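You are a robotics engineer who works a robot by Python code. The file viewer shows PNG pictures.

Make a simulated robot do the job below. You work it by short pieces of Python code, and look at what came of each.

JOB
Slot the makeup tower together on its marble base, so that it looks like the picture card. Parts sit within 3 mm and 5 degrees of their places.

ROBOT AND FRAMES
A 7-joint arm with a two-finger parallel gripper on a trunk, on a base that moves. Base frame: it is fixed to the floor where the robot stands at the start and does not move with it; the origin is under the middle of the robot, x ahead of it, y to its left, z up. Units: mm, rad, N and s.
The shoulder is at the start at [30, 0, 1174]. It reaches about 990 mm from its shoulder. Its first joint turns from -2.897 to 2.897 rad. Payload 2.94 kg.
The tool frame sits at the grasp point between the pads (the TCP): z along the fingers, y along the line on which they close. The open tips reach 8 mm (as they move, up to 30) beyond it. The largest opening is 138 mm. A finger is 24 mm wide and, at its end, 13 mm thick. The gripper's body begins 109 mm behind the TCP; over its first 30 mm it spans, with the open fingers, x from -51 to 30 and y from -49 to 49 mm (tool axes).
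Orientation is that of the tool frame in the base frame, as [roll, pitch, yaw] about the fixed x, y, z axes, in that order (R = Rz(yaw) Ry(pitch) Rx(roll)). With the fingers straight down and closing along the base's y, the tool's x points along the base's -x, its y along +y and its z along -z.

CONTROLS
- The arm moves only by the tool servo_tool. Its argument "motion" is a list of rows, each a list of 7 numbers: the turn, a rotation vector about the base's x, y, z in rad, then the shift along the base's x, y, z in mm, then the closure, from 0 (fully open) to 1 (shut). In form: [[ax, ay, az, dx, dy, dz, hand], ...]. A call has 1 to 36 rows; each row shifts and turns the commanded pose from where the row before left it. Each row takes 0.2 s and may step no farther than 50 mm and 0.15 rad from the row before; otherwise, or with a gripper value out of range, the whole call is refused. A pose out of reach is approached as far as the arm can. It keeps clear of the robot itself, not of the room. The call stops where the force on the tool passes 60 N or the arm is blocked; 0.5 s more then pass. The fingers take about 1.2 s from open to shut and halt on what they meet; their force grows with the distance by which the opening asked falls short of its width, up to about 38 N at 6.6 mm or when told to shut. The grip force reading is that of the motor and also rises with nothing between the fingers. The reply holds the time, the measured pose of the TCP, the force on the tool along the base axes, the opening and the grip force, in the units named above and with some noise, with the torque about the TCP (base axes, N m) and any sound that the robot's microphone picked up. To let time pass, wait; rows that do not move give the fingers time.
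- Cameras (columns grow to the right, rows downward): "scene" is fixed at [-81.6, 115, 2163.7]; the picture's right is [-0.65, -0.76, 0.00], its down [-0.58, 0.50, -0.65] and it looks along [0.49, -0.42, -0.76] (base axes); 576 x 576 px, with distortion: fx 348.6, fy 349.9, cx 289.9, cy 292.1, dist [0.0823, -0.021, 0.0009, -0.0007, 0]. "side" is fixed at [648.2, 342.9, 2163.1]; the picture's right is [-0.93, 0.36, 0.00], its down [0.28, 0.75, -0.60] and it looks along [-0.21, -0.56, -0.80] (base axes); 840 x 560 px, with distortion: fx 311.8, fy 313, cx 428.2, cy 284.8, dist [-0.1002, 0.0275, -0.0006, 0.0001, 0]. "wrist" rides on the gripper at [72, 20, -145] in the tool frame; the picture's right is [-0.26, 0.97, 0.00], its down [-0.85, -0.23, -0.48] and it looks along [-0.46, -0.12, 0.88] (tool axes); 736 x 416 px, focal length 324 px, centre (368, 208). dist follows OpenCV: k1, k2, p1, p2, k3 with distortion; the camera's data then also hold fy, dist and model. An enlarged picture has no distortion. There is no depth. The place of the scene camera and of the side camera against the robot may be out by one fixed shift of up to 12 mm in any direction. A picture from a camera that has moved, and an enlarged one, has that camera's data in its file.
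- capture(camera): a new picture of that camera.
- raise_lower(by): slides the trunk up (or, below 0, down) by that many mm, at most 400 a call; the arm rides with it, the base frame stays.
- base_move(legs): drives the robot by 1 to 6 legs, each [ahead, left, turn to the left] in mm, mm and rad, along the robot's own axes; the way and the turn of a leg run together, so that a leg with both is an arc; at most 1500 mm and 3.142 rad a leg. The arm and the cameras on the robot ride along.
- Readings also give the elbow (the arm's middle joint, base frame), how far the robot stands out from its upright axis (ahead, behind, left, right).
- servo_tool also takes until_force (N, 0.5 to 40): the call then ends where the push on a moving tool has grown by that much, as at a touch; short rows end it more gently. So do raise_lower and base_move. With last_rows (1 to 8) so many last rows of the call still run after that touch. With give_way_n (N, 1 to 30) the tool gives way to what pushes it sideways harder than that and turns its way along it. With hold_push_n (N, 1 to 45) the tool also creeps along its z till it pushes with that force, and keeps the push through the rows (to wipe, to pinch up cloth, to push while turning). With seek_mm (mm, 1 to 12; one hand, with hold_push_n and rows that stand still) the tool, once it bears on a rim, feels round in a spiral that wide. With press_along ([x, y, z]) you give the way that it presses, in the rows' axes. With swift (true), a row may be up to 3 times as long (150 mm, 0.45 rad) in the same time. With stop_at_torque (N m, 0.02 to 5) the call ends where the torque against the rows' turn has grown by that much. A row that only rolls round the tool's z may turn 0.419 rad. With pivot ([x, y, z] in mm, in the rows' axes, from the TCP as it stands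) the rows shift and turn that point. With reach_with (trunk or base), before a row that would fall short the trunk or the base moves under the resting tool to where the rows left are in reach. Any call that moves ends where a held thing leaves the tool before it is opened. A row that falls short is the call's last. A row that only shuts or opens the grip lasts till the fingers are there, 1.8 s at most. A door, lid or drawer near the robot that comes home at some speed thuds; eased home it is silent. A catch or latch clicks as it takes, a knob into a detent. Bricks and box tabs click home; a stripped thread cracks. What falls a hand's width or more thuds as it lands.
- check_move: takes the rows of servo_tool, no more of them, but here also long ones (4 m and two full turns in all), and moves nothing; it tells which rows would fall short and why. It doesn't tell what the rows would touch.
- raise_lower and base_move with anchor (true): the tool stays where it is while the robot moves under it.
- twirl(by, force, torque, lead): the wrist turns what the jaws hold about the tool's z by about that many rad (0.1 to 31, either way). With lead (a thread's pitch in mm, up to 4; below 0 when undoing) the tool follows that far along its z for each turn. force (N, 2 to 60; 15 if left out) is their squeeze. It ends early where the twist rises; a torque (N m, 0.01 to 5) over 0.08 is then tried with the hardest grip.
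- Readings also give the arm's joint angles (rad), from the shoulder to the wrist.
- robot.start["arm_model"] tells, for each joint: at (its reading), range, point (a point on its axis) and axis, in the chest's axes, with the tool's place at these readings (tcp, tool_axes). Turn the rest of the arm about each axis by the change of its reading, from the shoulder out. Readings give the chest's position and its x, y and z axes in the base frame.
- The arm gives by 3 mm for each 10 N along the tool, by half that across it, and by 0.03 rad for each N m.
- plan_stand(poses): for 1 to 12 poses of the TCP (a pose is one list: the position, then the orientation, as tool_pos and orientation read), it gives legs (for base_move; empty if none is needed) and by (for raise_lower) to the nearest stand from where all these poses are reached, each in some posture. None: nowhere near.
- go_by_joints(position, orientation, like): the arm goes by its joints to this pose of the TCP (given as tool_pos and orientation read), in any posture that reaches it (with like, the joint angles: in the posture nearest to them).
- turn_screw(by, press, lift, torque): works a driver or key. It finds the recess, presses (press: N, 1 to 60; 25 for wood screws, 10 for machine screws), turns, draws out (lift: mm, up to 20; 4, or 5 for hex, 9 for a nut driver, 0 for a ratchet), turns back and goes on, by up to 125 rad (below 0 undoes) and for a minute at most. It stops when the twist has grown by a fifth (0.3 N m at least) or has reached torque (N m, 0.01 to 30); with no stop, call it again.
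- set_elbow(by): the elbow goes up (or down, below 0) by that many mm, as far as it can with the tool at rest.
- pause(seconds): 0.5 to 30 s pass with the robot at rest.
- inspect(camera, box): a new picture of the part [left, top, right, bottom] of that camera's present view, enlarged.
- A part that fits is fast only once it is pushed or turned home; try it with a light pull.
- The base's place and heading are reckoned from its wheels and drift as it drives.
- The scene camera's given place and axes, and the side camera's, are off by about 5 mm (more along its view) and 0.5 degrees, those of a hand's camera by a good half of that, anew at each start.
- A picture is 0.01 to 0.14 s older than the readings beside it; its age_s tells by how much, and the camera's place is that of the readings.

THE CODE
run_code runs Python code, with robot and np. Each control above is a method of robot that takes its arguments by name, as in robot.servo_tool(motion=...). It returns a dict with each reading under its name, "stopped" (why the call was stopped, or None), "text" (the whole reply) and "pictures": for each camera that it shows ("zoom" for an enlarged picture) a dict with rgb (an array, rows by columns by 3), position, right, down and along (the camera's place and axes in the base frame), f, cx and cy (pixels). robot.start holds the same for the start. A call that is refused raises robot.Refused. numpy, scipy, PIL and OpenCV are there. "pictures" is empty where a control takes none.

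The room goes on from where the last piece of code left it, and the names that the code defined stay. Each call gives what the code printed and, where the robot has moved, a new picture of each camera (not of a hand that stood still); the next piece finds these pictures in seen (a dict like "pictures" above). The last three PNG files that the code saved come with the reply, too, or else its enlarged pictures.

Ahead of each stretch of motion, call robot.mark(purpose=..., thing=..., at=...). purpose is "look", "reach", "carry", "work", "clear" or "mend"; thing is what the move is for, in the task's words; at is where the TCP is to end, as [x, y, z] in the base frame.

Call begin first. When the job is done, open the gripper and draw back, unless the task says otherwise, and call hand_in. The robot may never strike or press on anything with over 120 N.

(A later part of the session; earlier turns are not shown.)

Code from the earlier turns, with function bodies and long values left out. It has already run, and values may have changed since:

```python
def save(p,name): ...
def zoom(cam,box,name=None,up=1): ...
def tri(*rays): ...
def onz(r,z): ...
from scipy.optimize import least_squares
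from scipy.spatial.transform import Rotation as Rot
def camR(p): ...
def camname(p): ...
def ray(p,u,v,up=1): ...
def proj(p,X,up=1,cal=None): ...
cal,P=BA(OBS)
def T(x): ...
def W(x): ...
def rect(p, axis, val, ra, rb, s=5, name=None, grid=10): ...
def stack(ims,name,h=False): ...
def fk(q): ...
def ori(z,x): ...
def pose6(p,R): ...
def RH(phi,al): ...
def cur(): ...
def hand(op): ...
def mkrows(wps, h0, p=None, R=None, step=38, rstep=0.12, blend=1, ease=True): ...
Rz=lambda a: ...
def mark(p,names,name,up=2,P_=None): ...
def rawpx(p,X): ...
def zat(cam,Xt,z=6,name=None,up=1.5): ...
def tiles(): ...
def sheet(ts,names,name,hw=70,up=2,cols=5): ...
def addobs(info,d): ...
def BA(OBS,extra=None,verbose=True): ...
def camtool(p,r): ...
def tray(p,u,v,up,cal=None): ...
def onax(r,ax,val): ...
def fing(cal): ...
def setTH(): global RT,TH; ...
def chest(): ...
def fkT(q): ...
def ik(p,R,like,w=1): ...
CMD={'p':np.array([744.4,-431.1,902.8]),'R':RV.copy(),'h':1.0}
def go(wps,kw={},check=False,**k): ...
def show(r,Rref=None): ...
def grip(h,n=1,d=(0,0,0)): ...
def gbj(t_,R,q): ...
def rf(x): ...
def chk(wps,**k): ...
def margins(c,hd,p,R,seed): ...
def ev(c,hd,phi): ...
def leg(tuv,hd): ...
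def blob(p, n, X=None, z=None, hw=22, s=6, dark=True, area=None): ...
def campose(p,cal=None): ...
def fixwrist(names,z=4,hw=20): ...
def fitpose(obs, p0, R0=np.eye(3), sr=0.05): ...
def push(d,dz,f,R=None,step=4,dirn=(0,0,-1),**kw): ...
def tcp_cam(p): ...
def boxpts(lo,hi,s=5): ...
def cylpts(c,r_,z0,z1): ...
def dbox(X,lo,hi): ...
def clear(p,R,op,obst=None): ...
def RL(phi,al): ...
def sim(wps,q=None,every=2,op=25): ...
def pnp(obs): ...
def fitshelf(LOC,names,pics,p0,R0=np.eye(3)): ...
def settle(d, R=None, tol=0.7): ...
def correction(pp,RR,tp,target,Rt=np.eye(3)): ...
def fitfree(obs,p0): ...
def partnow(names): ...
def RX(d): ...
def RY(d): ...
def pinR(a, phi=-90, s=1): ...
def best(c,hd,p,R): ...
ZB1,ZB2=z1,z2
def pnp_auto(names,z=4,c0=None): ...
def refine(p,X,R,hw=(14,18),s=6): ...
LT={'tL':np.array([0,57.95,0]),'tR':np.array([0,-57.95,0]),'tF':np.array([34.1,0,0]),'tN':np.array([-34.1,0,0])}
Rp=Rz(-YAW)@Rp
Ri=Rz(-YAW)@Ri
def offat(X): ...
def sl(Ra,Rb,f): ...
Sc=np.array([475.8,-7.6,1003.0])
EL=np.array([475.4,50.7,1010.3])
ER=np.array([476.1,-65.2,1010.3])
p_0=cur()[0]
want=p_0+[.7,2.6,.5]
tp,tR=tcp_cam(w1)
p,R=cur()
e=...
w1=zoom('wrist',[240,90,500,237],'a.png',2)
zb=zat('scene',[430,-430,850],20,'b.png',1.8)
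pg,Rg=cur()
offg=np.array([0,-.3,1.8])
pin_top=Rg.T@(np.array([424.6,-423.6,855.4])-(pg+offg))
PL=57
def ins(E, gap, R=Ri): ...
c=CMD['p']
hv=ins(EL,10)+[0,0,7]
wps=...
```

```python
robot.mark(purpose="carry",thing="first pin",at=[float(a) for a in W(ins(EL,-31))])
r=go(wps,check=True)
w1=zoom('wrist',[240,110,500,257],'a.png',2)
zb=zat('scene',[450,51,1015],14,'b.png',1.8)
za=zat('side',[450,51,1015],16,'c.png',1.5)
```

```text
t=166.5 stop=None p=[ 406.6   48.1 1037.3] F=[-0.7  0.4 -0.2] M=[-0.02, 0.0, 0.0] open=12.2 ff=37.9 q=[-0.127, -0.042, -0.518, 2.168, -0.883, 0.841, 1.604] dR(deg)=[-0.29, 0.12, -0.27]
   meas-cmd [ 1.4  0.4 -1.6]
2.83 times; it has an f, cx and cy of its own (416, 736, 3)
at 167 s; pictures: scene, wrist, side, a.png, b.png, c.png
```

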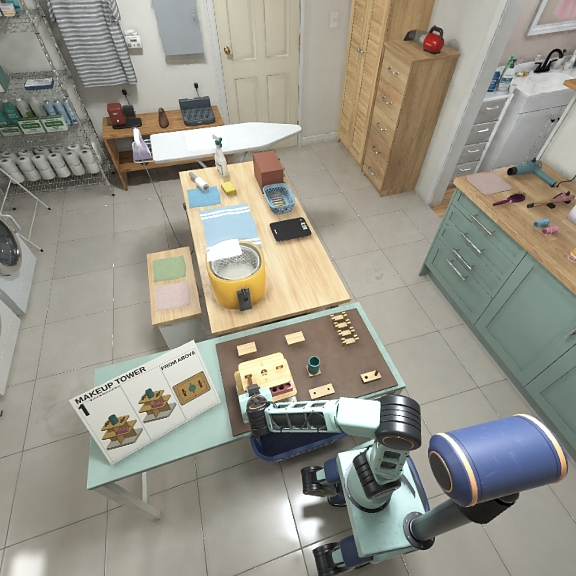

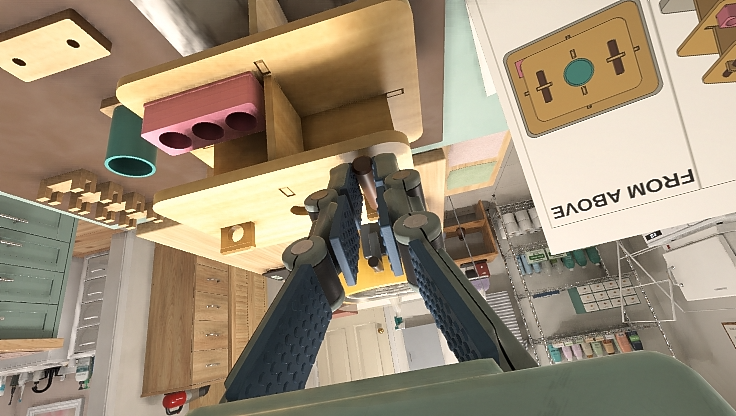

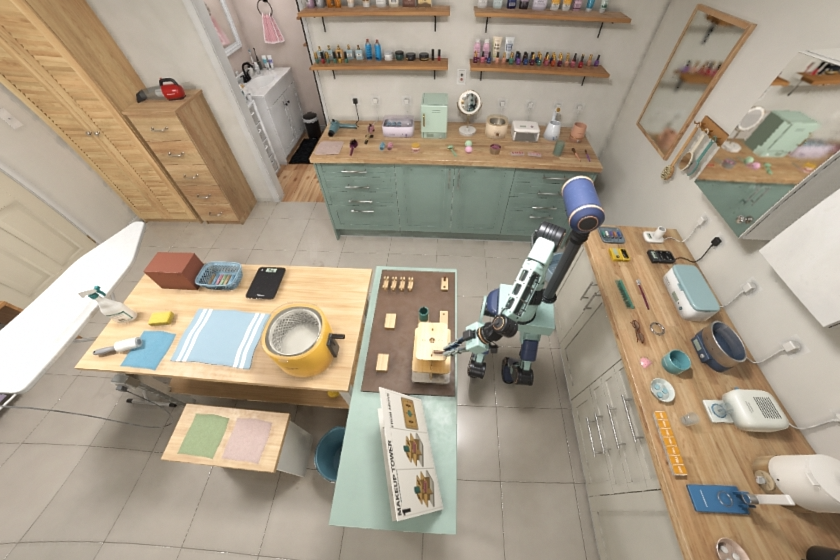

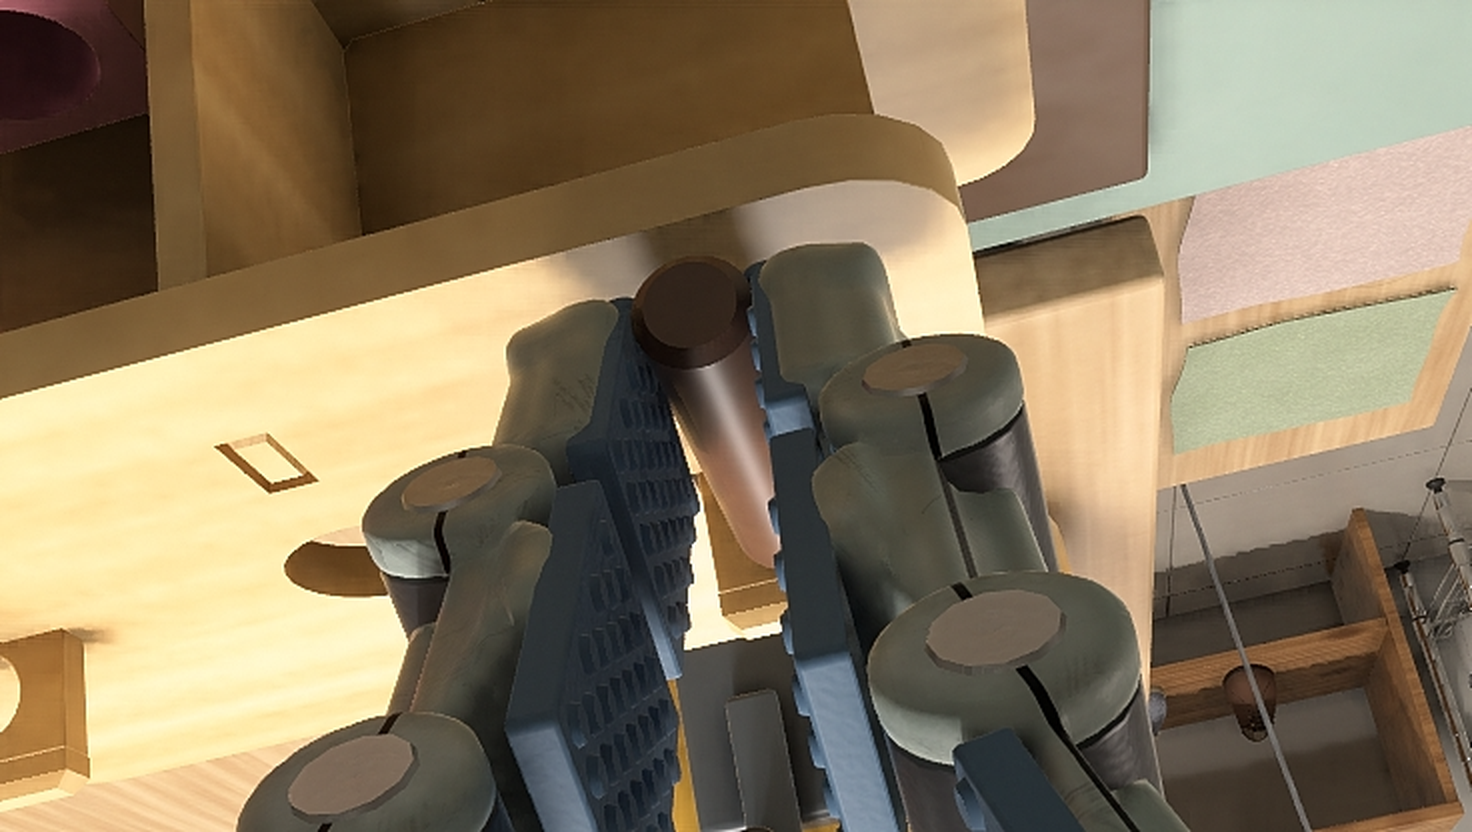

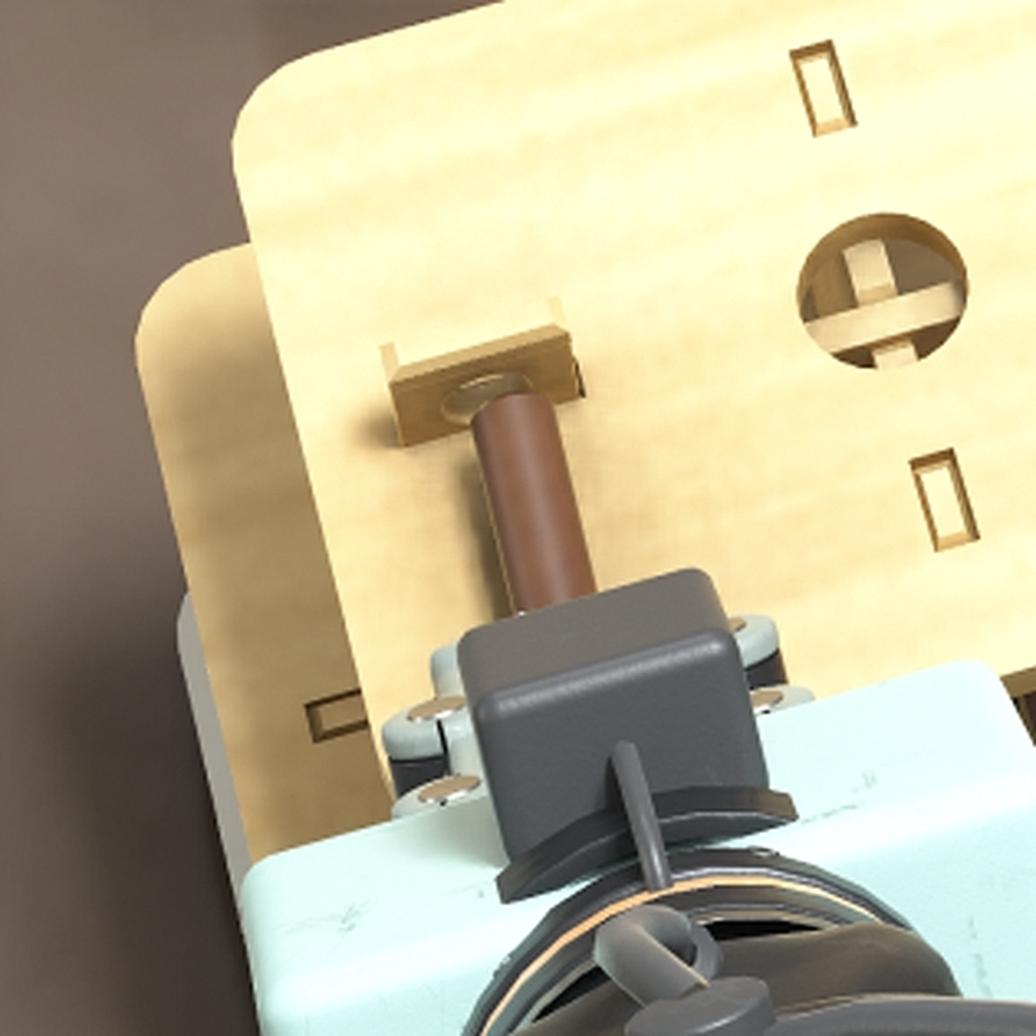

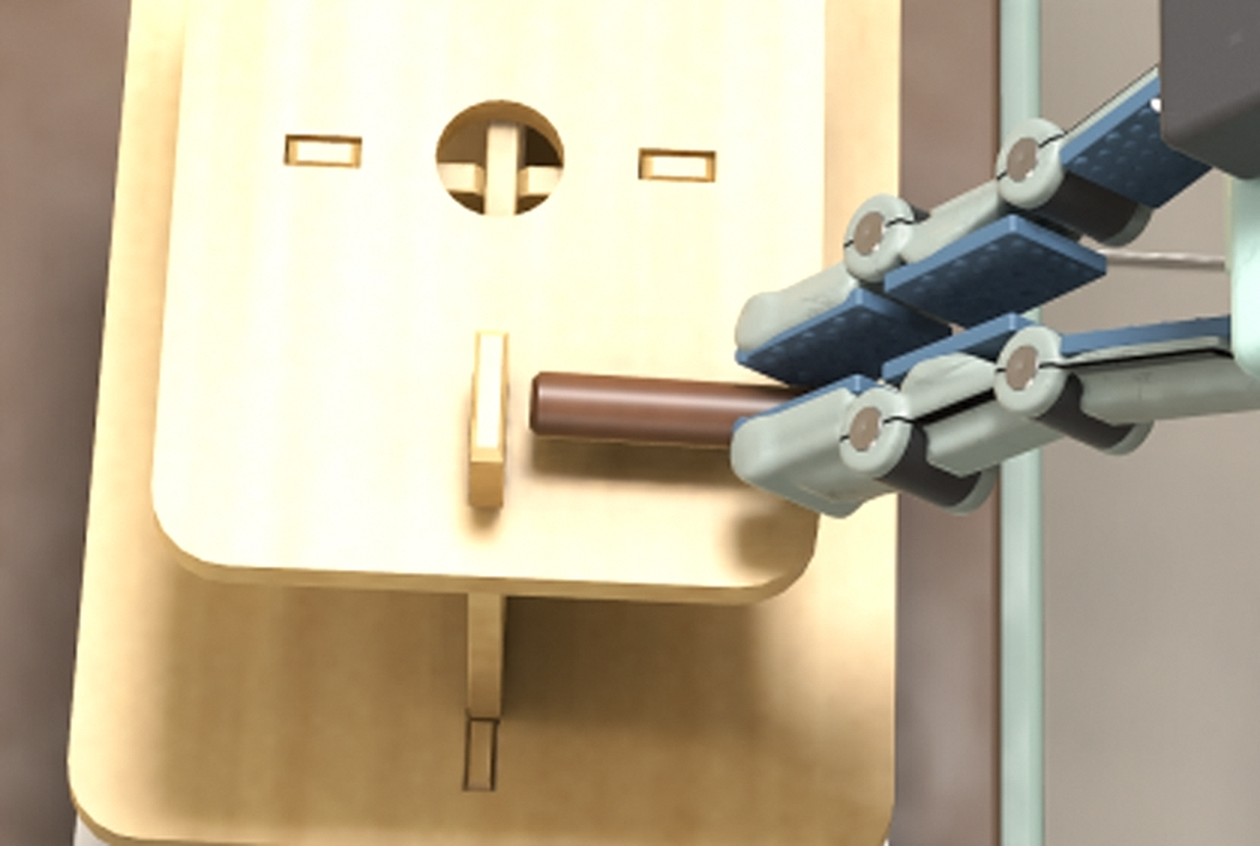

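```python
for k in LT: P[k]=W(Sc+Rz(.27)@LT[k])
P['tC']=W(Sc)
from scipy.ndimage import map_coordinates,gaussian_filter1d
def pin_edges(p,X,d,ss,w=1.8):
    o=T(campose(p)[0]);out=[];im=np.asarray(p['rgb']).astype(float)
    for s in ss:
        c=X+d*s;n=np.cross(d,c-o);n/=np.linalg.norm(n)
        for sg in (1,-1):
            t=np.arange(6-w,6+w,.05);pr=0
            for ds in (-1,0,1):
                uv=proj(p,W(c+d*ds+sg*t[:,None]*n));pr=pr+np.stack([map_coordinates(im[...,k],[uv[:,1],uv[:,0]],order=1) for k in range(3)],1)
            g=gaussian_filter1d(pr[:,1],3,order=1);i=np.argmax(g)
            if 3<i<len(t)-4: x=c+sg*t[i]*n;out.append((o,(x-o)/np.linalg.norm(x-o),sg))
    return out
def fitpin(views,X,d=np.array([1.,0,0]),extra=[]):
    X=np.array(X,float)
    for it in range(3):
        E=sum([pin_edges(p,X,d,ss,2.2 if it==0 else 1) for p,ss in views],[])
        def f(x):
            c=np.array([X[0],x[0],x[1]]);dd=np.array([1,x[2],x[3]]);dd/=np.linalg.norm(dd);r=[]
            for o,e,sg in E:
                n=np.cross(dd,e);n/=np.linalg.norm(n);r.append((sg*((o-c)@n)-x[4])/.1)
            for o,e,sig in extra:
                n=np.cross(dd,e);n/=np.linalg.norm(n);r.append(((o-c)@n)/sig)
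            return np.array(r+[x[3]/.03])
        s=least_squares(f,[X[1],X[2],d[1],d[2],6],loss='soft_l1',x_scale=[1,1,.01,.01,1]);X=np.array([X[0],s.x[0],s.x[1]]);d=np.array([1,s.x[2],s.x[3]])
    print('axis at',X.round(2).tolist(),'yaw,rise deg',np.degrees(d[1:]).round(2).tolist(),'r',s.x[4].round(2),len(E),'rms',(np.median(np.abs(s.fun))*.1).round(2));return X,d
tip=T(tri(ray(za,530,403,1.5),ray(zb,510,404,1.8))[0]);print(tip)
X,d=fitpin([(za,np.arange(-36,-3,3.)),(zb,np.arange(-28,-3,3.))],tip)
print('tip u',T(onz(ray(za,530,403,1.5),X[2])),'tab',T(onz(ray(za,489,400,1.5),1025)),'finger front',T(onz(ray(za,731,455,1.5),X[2]+10)))
OFF=np.array([-3.5,3.2,.9])
pics={n:zat('wrist',T(P[n]),4) for n in ['tN','mN','mL']};pe=zat('wrist',ER,4)
stack([mark(pics['tN'],[],None,1),mark(pics['mN'],[],None,1)],'a.png');stack([mark(pics['mL'],[],None,1),mark(pe,[],None,1)],'b.png')
tp,tR=pnp_auto(['tN','mN','mL'])
o,e=ray(w1,689,302,2);o,e=T(o),T(e);print('rear',[o+e*(u-o[0])/e[0] for u in (406,408,410,412)])
```

```text
[ 467.8   48.3 1015.8]
axis at [467.77, 47.91, 1014.7] yaw,rise deg [-0.91, -0.05] r 5.74 40 rms 0.05
tip u [ 467.5   48.2 1014.7] tab [ 474.9   52.8 1025. ] finger front [ 430.3   61.2 1024.7]
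view corr [0.9 0.6 1.2] [-0.01, -0.07, 0.04] res [0.0]
mN not found
mL not found
view corr [0.9 0.7 1.2] [-0.01, -0.07, 0.04] res [0.0]
cam-read [0.5 1.2 1. ] [-0.05, -0.08, -0.02]
rear [array([ 406. ,   49.7, 1016.8]), array([ 408. ,   49.4, 1015.6]), array([ 410. ,   49.1, 1014.5]), array([ 412. ,   48.9, 1013.3])]
at 167 s; pictures: a.png, b.png
```

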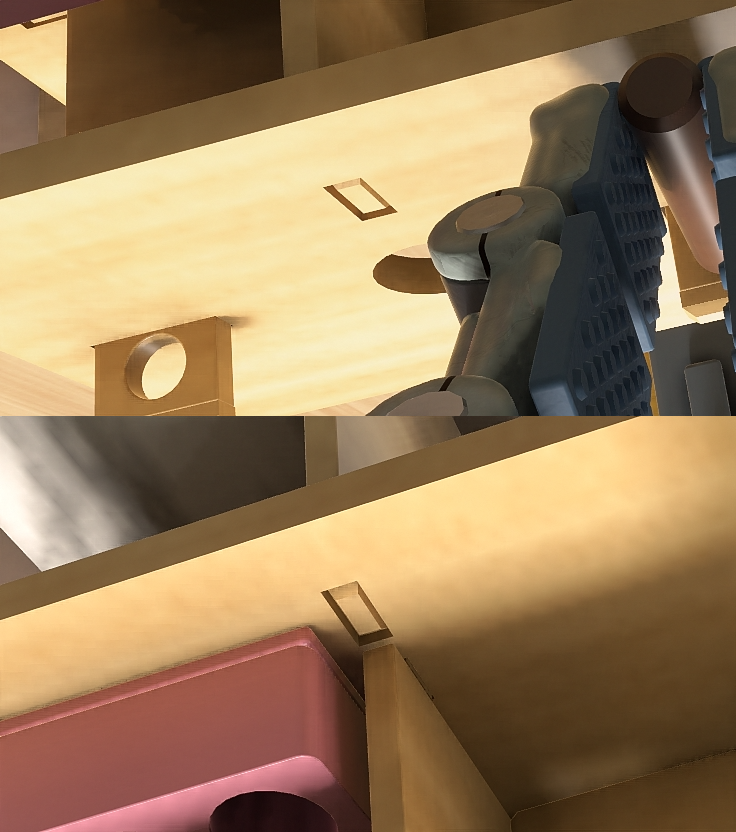

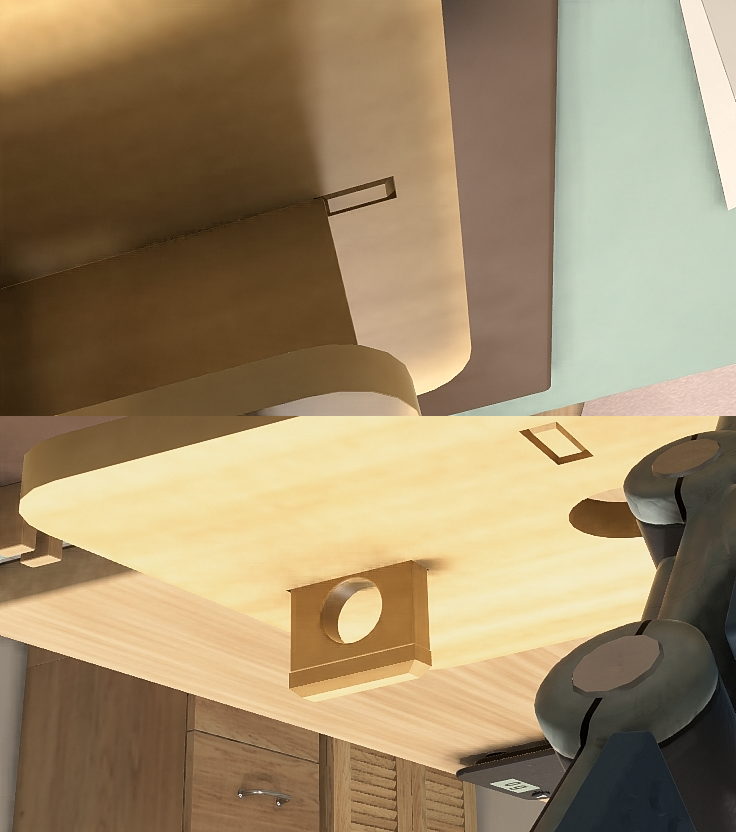

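```python
pnp([('tN',pics['tN'],360,199,1),('mN',pics['mN'],357,197,1),('mL',pics['mL'],362,196,1),(ER-[3,0,0],pe,351,194,1)])
tp,tR=tcp_cam(pe);print(tp,tp-cur()[0],np.degrees(Rot.from_matrix(tR@pinR(40)[1].T).as_rotvec()))
o,e=ray(w1,689,302,2);o,e=T(o),T(e);print('rear',[o+e*(u-o[0])/e[0] for u in (406,408,410)],'by grip',tp+tR@[14.9,0.4,16.0])
stack([rect(pe,'u',473.1,(-45,-85),(1030,998),12,grid=5),rect(zb,'u',472.4,(71,31),(1030,998),12,grid=5),rect(w1,'u',472.4,(71,31),(1030,998),12,grid=5)],'a.png',h=True)
stack([rect(za,'z',1003,(75,-25),(520,425),7),rect(zb,'z',1003,(75,-25),(520,425),7)],'b.png',h=True)
```

```text
view corr [1.6 1.5 0.4] [-0.14, -0.19, -0.18] res [0.09, 0.3, 0.15, 0.08]
[ 407.8   49.4 1037.9] [1.3 1.3 0.6] [-0.5 -0.1 -0.8]
rear [array([ 406. ,   49.9, 1016.9]), array([ 408. ,   49.6, 1015.7]), array([ 410. ,   49.3, 1014.6])] by grip [ 406.7   49.7 1016. ]
at 167 s; pictures: a.png, b.png
```

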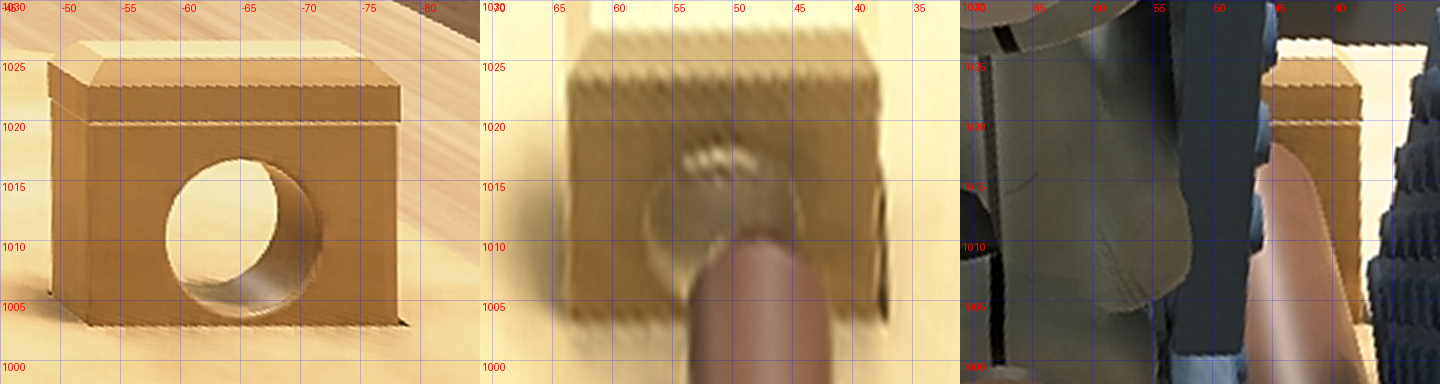

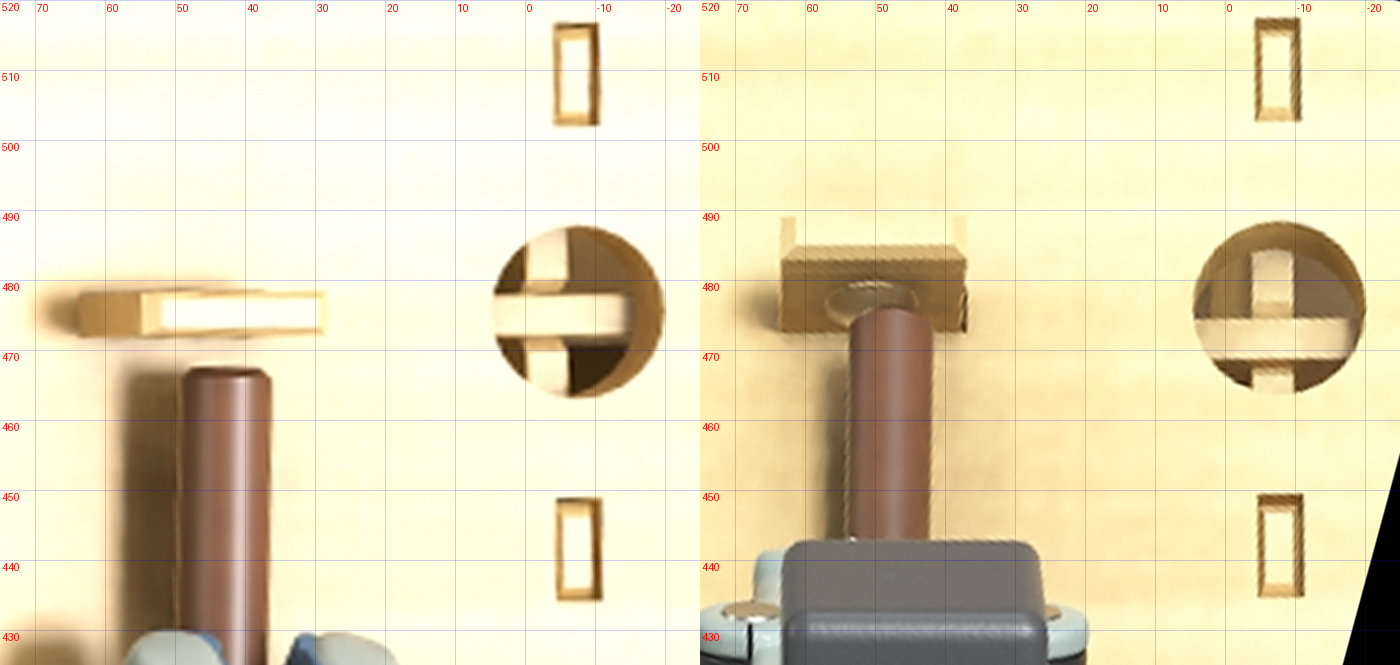

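```python
p_0,R_0=cur()
Rn=Rz(1.2)@RY(-.4)@CMD['R']
r=go([(CMD['p']+[0.5,1.4,-4.7],Rn,1,3)],kw=dict(until_force=3),ease=False)
print('moved',cur()[0]-p_0,np.degrees(Rot.from_matrix(cur()[1]@R_0.T).as_rotvec()))
def pinlook(E,X):
    global za,zb,w1
    w1=zoom('wrist',[240,110,500,257],'a.png',2);zb=zat('scene',E-[20,0,0],14);za=zat('side',E-[20,0,0],16)
    stack([rect(za,'z',X[2],(E[1]+25,E[1]-25),(515,415),8),rect(zb,'z',X[2],(E[1]+25,E[1]-25),(515,415),8)],'b.png',h=True)
pinlook(EL,EL)
X,d=fitpin([(za,np.arange(-36,-3,3.)),(zb,np.arange(-28,-3,3.))],[468,50.7,1010.4])
```

```text
t=167.4 stop=None p=[ 404.7   49.4 1033.2] F=[ 0.  -0.1 -0.1] M=[-0.02, -0.01, -0.02] open=12.2 ff=37.5 q=[-0.129, -0.044, -0.513, 2.19, -0.915, 0.817, 1.62] dR(deg)=[-0.51, -0.06, -0.05]
   meas-cmd [-1.   0.3 -1. ]
moved [-1.9  1.3 -4.1] [-0.2 -0.6  1.4]
2.83 times; it has an f, cx and cy of its own (416, 736, 3)
axis at [468.0, 50.45, 1010.88] yaw,rise deg [0.19, 0.19] r 5.72 40 rms 0.03
at 167 s; pictures: scene, wrist, side, a.png, b.png
```

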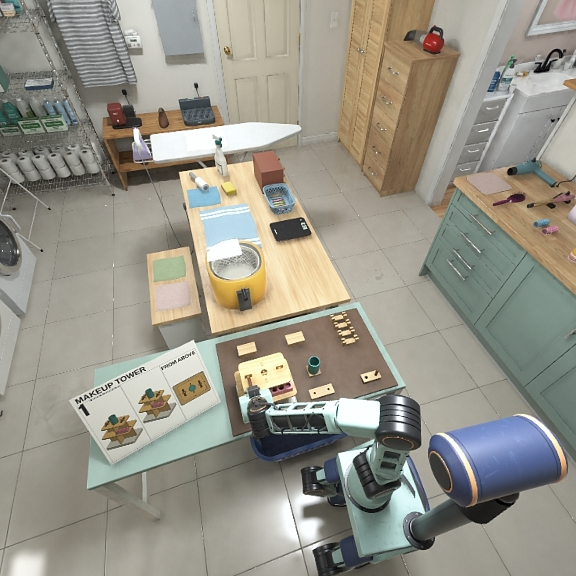

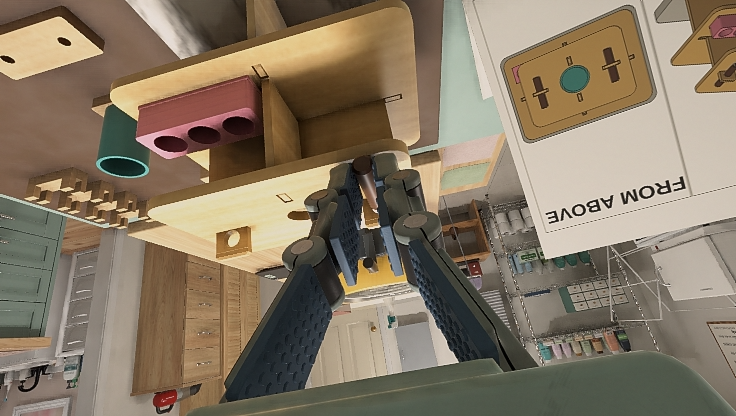

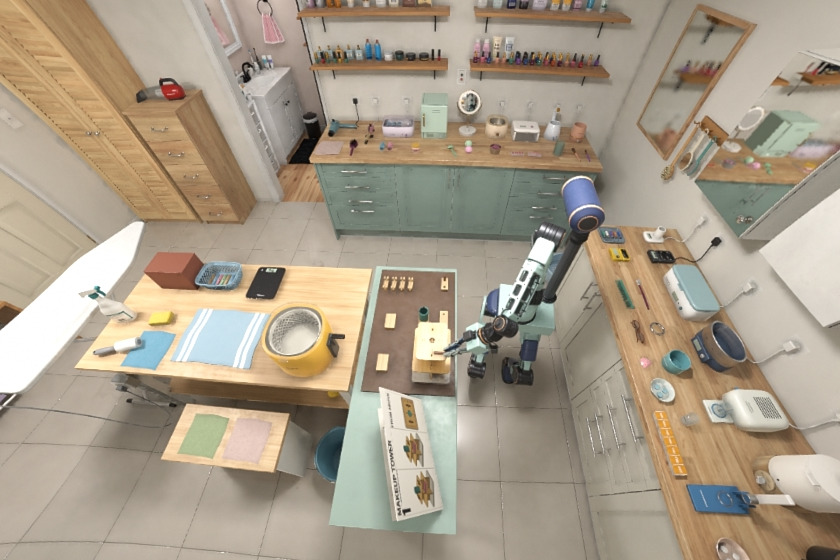

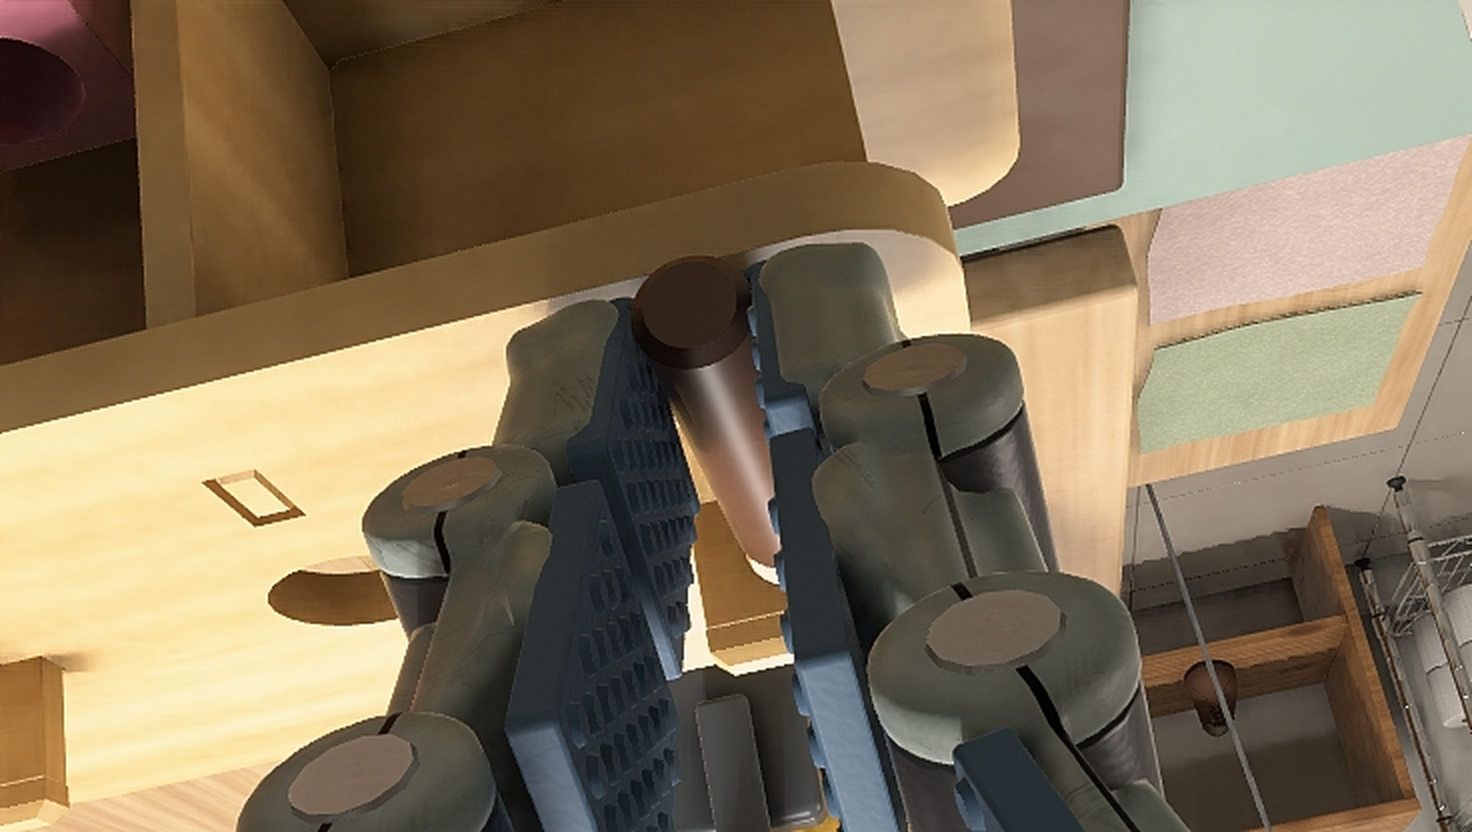

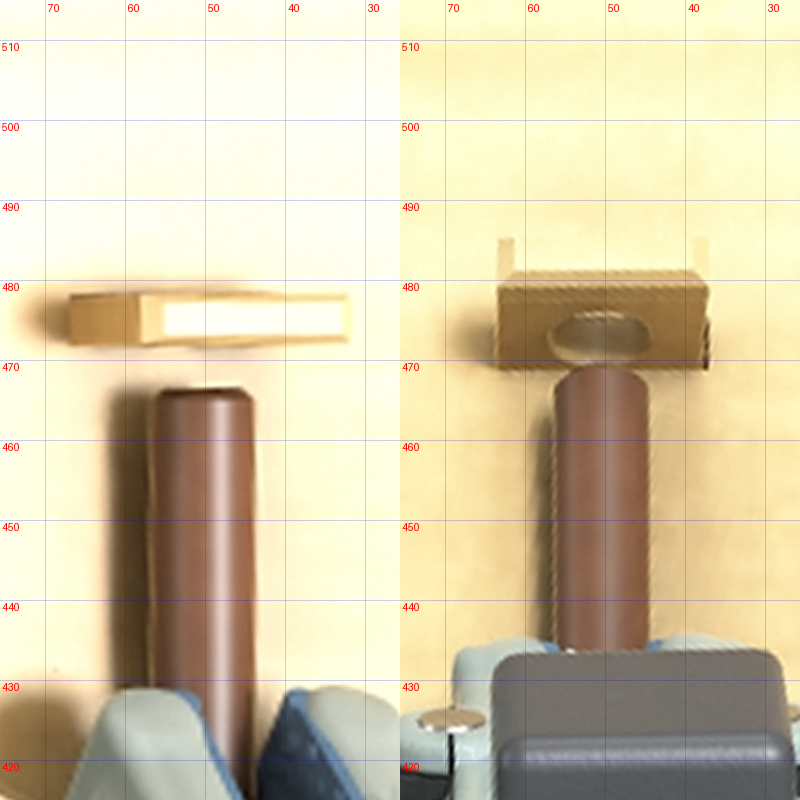

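```python
robot.mark(purpose="work",thing="first pin",at=[float(a) for a in W(cur()[0]+[38.3,0,0])])
r=push(np.zeros(3),36,2.5,step=4.5,dirn=np.array([1,.005,-.005]))
pinlook(EL,EL)
```

```text
t=169.5 stop=None p=[ 441.9   50.  1033.5] F=[-0.  -0.4 -0.6] M=[0.02, 0.04, -0.01] open=12.2 ff=38.0 q=[-0.072, 0.017, -0.567, 2.129, -0.869, 0.738, 1.51] dR(deg)=[-0.42, -0.12, -0.15]
  moved [37.2  0.6  0.3]
2.83 times; it has an f, cx and cy of its own (416, 736, 3)
at 169 s; pictures: scene, wrist, side, a.png, b.png
```

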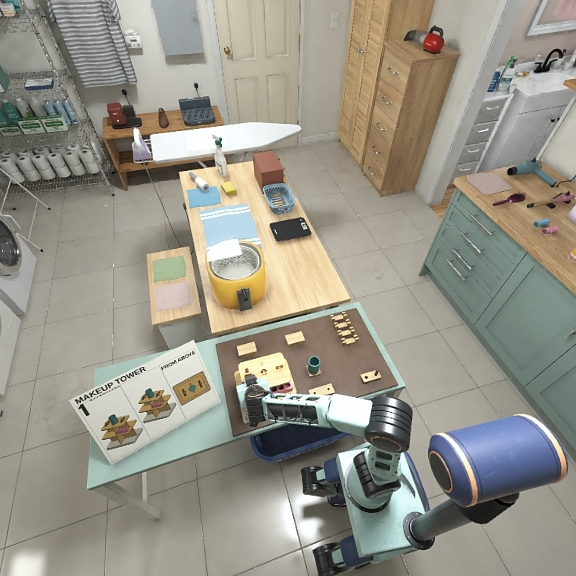

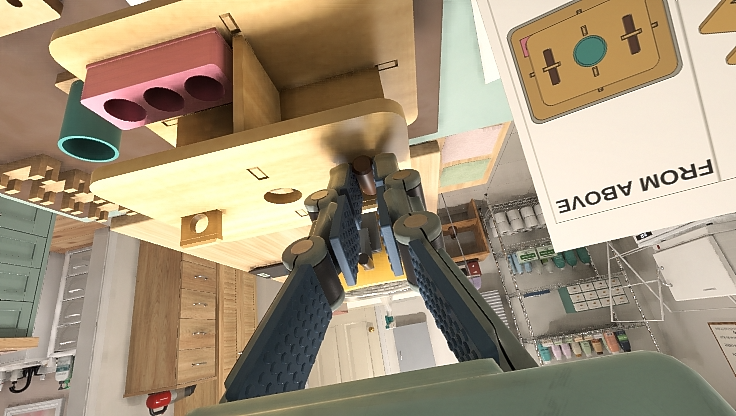

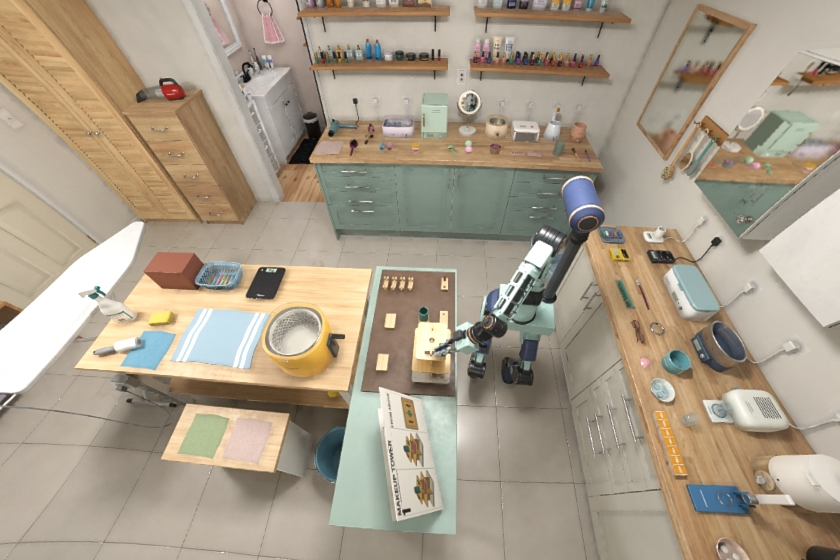

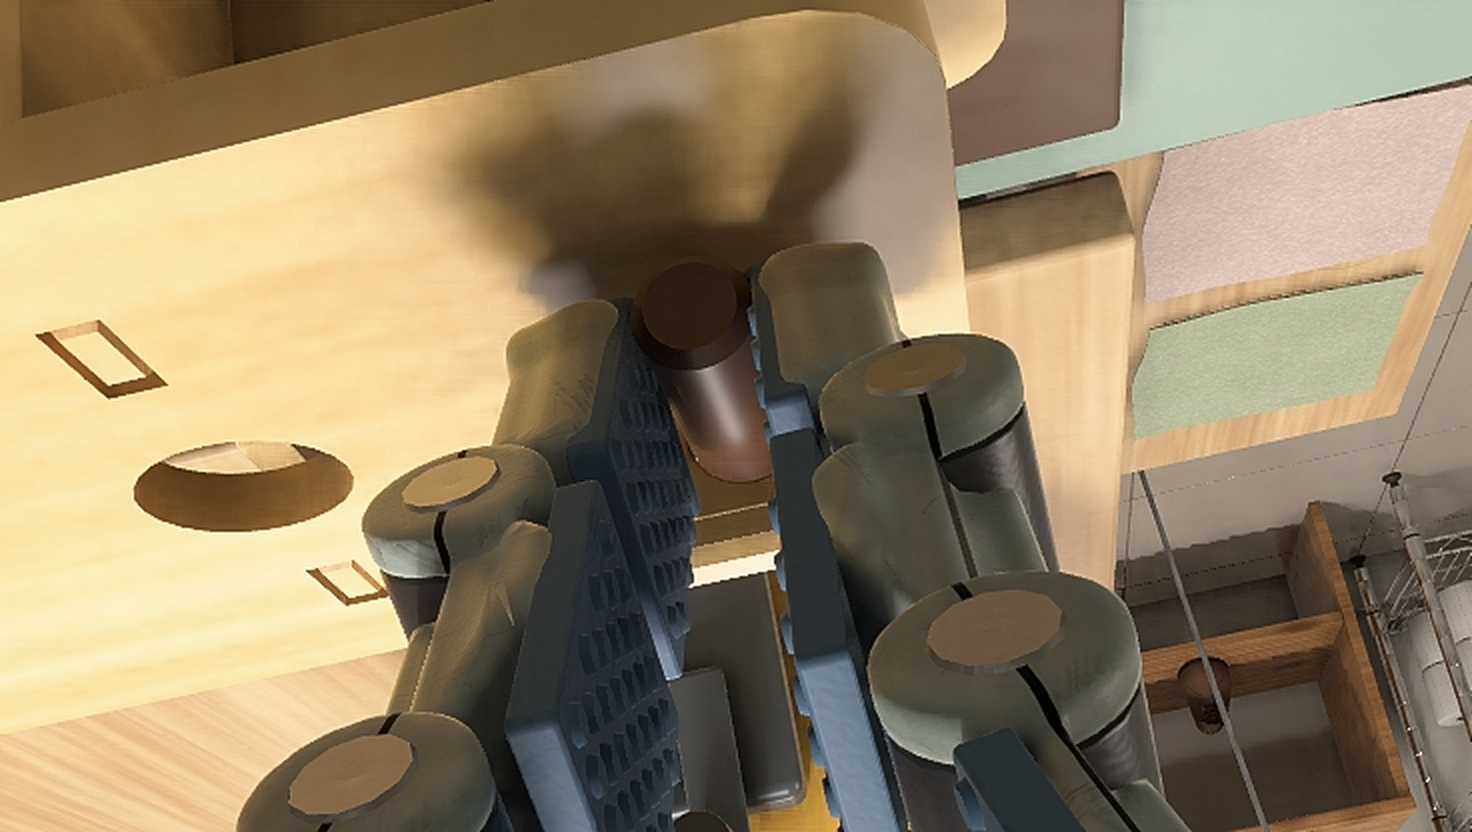

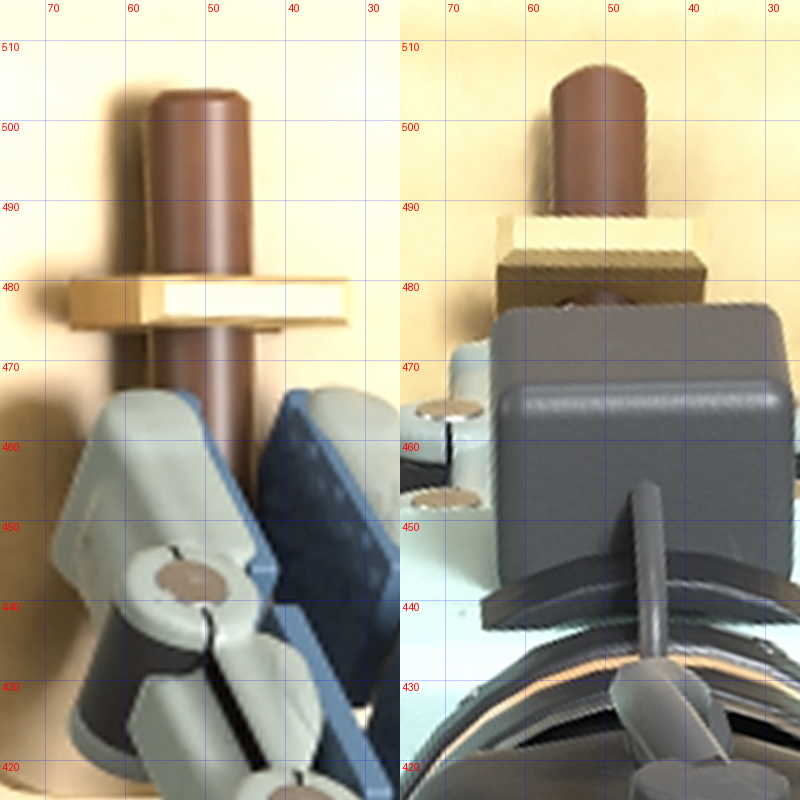

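```python
z1=zat('side',[475,-6,960],6,'a.png');z2=zat('scene',[475,-6,960],6,'b.png')
stack([rect(z1,'z',1003,(85,-100),(545,405),4),rect(z1,'z',920.9,(115,60),(545,405),4),rect(ZB1,'z',920.9,(115,60),(545,405),4),rect(z1,'z',812.6,(130,70),(545,405),4),rect(ZB1,'z',812.6,(130,70),(545,405),4)],'c.png',h=True)
pp,RR=fitshelf(LT,['tF','tN'],[z1,z2],Sc+[2,0,0])
```

```text
pos [476.5, -8.07, 1001.94] rot deg [-0.0, -2.69, 0.71] res [0.4, 0.0, 0.4]
pos [476.54, -8.06, 1001.93] rot deg [0.0, -2.51, 0.65] res [0.5, 0.0, 0.4]
at 169 s; pictures: a.png, b.png, c.png
```

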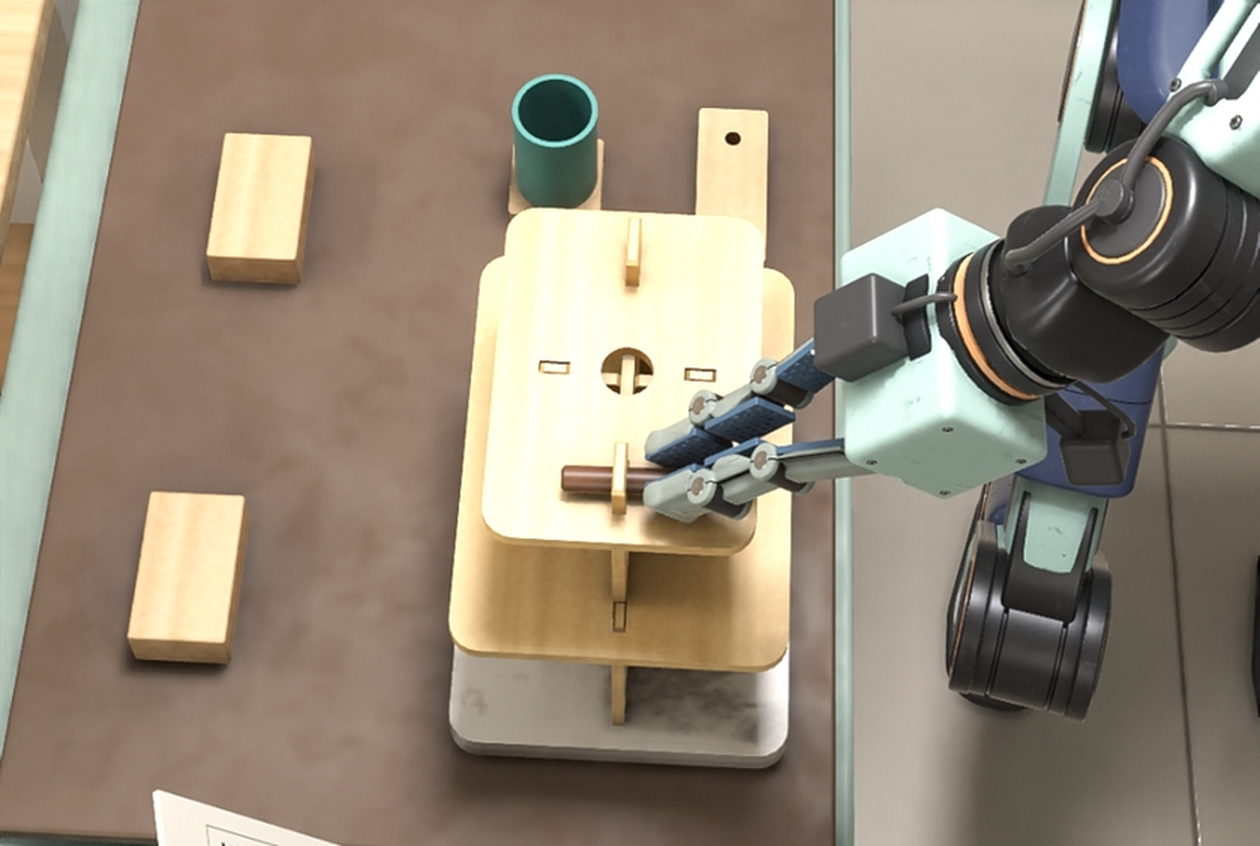

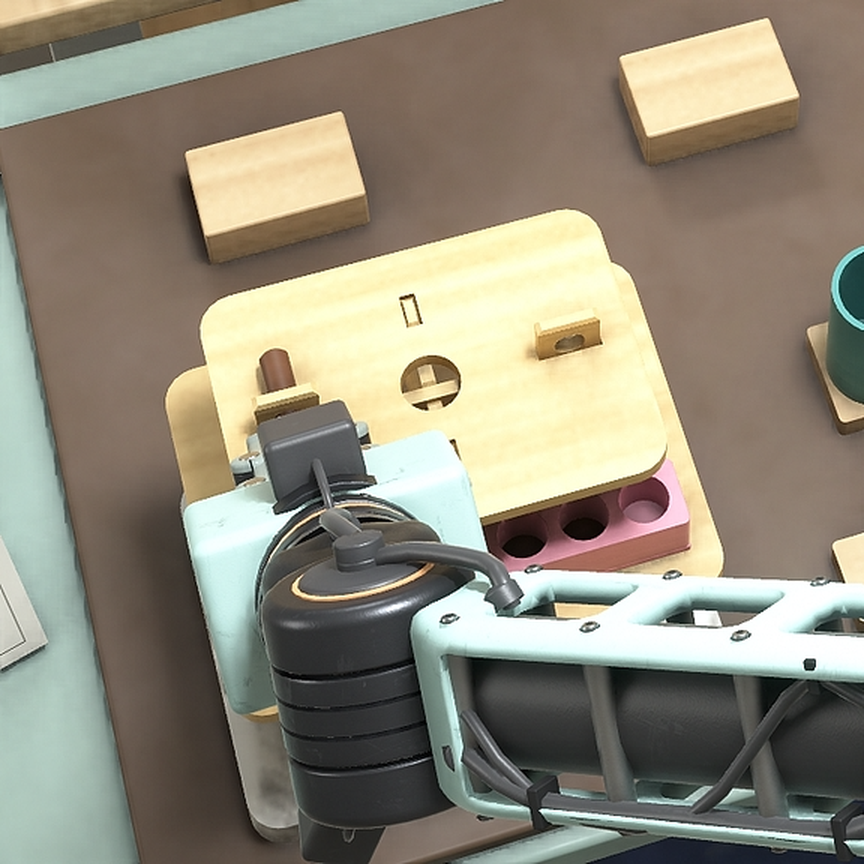

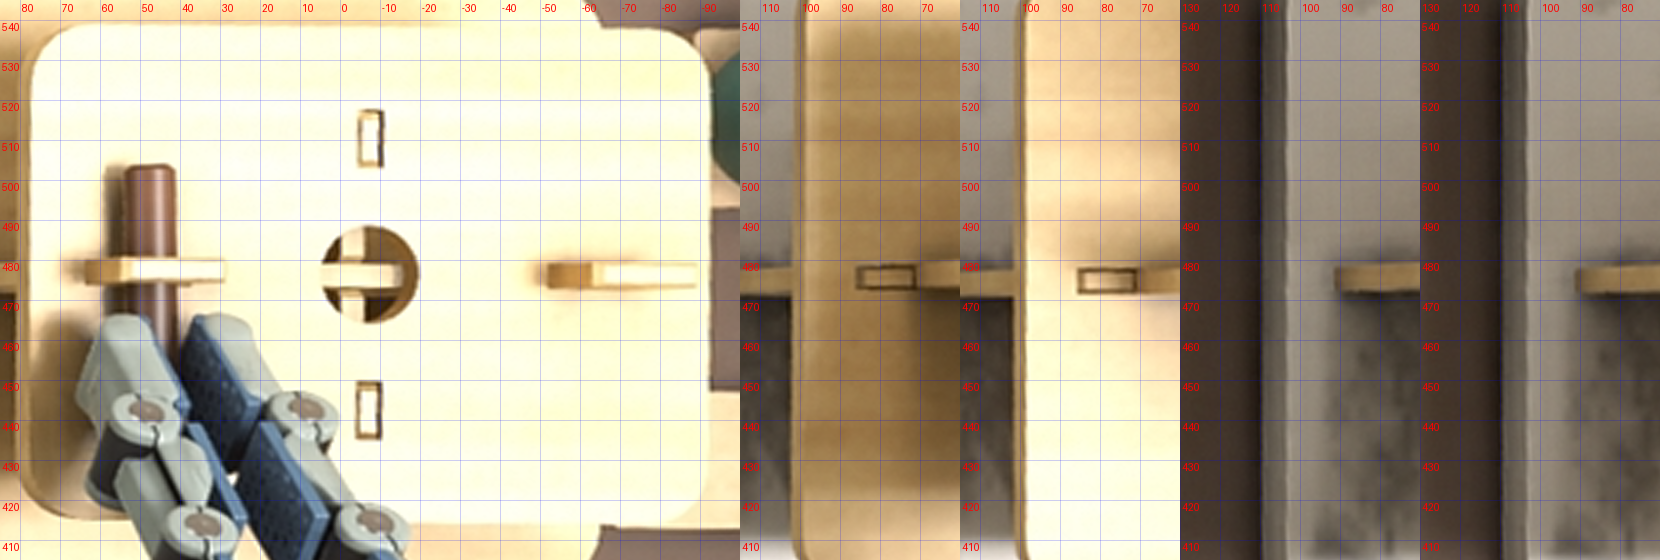

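```python
r=push(np.zeros(3),2.6,2.5,step=3,dirn=np.array([1,0,-.2]))
pinlook(EL,EL)
```

```text
t=170.0 stop=None p=[ 444.2   48.9 1032.5] F=[ 0.5  1.  -0.5] M=[0.01, 0.02, -0.01] open=12.2 ff=38.0 q=[-0.068, 0.019, -0.569, 2.126, -0.866, 0.733, 1.503] dR(deg)=[-0.42, -0.12, -0.03]
  moved [ 2.3 -1.1 -1. ]
2.83 times; it has an f, cx and cy of its own (416, 736, 3)
at 170 s; pictures: scene, wrist, side, a.png, b.png
```

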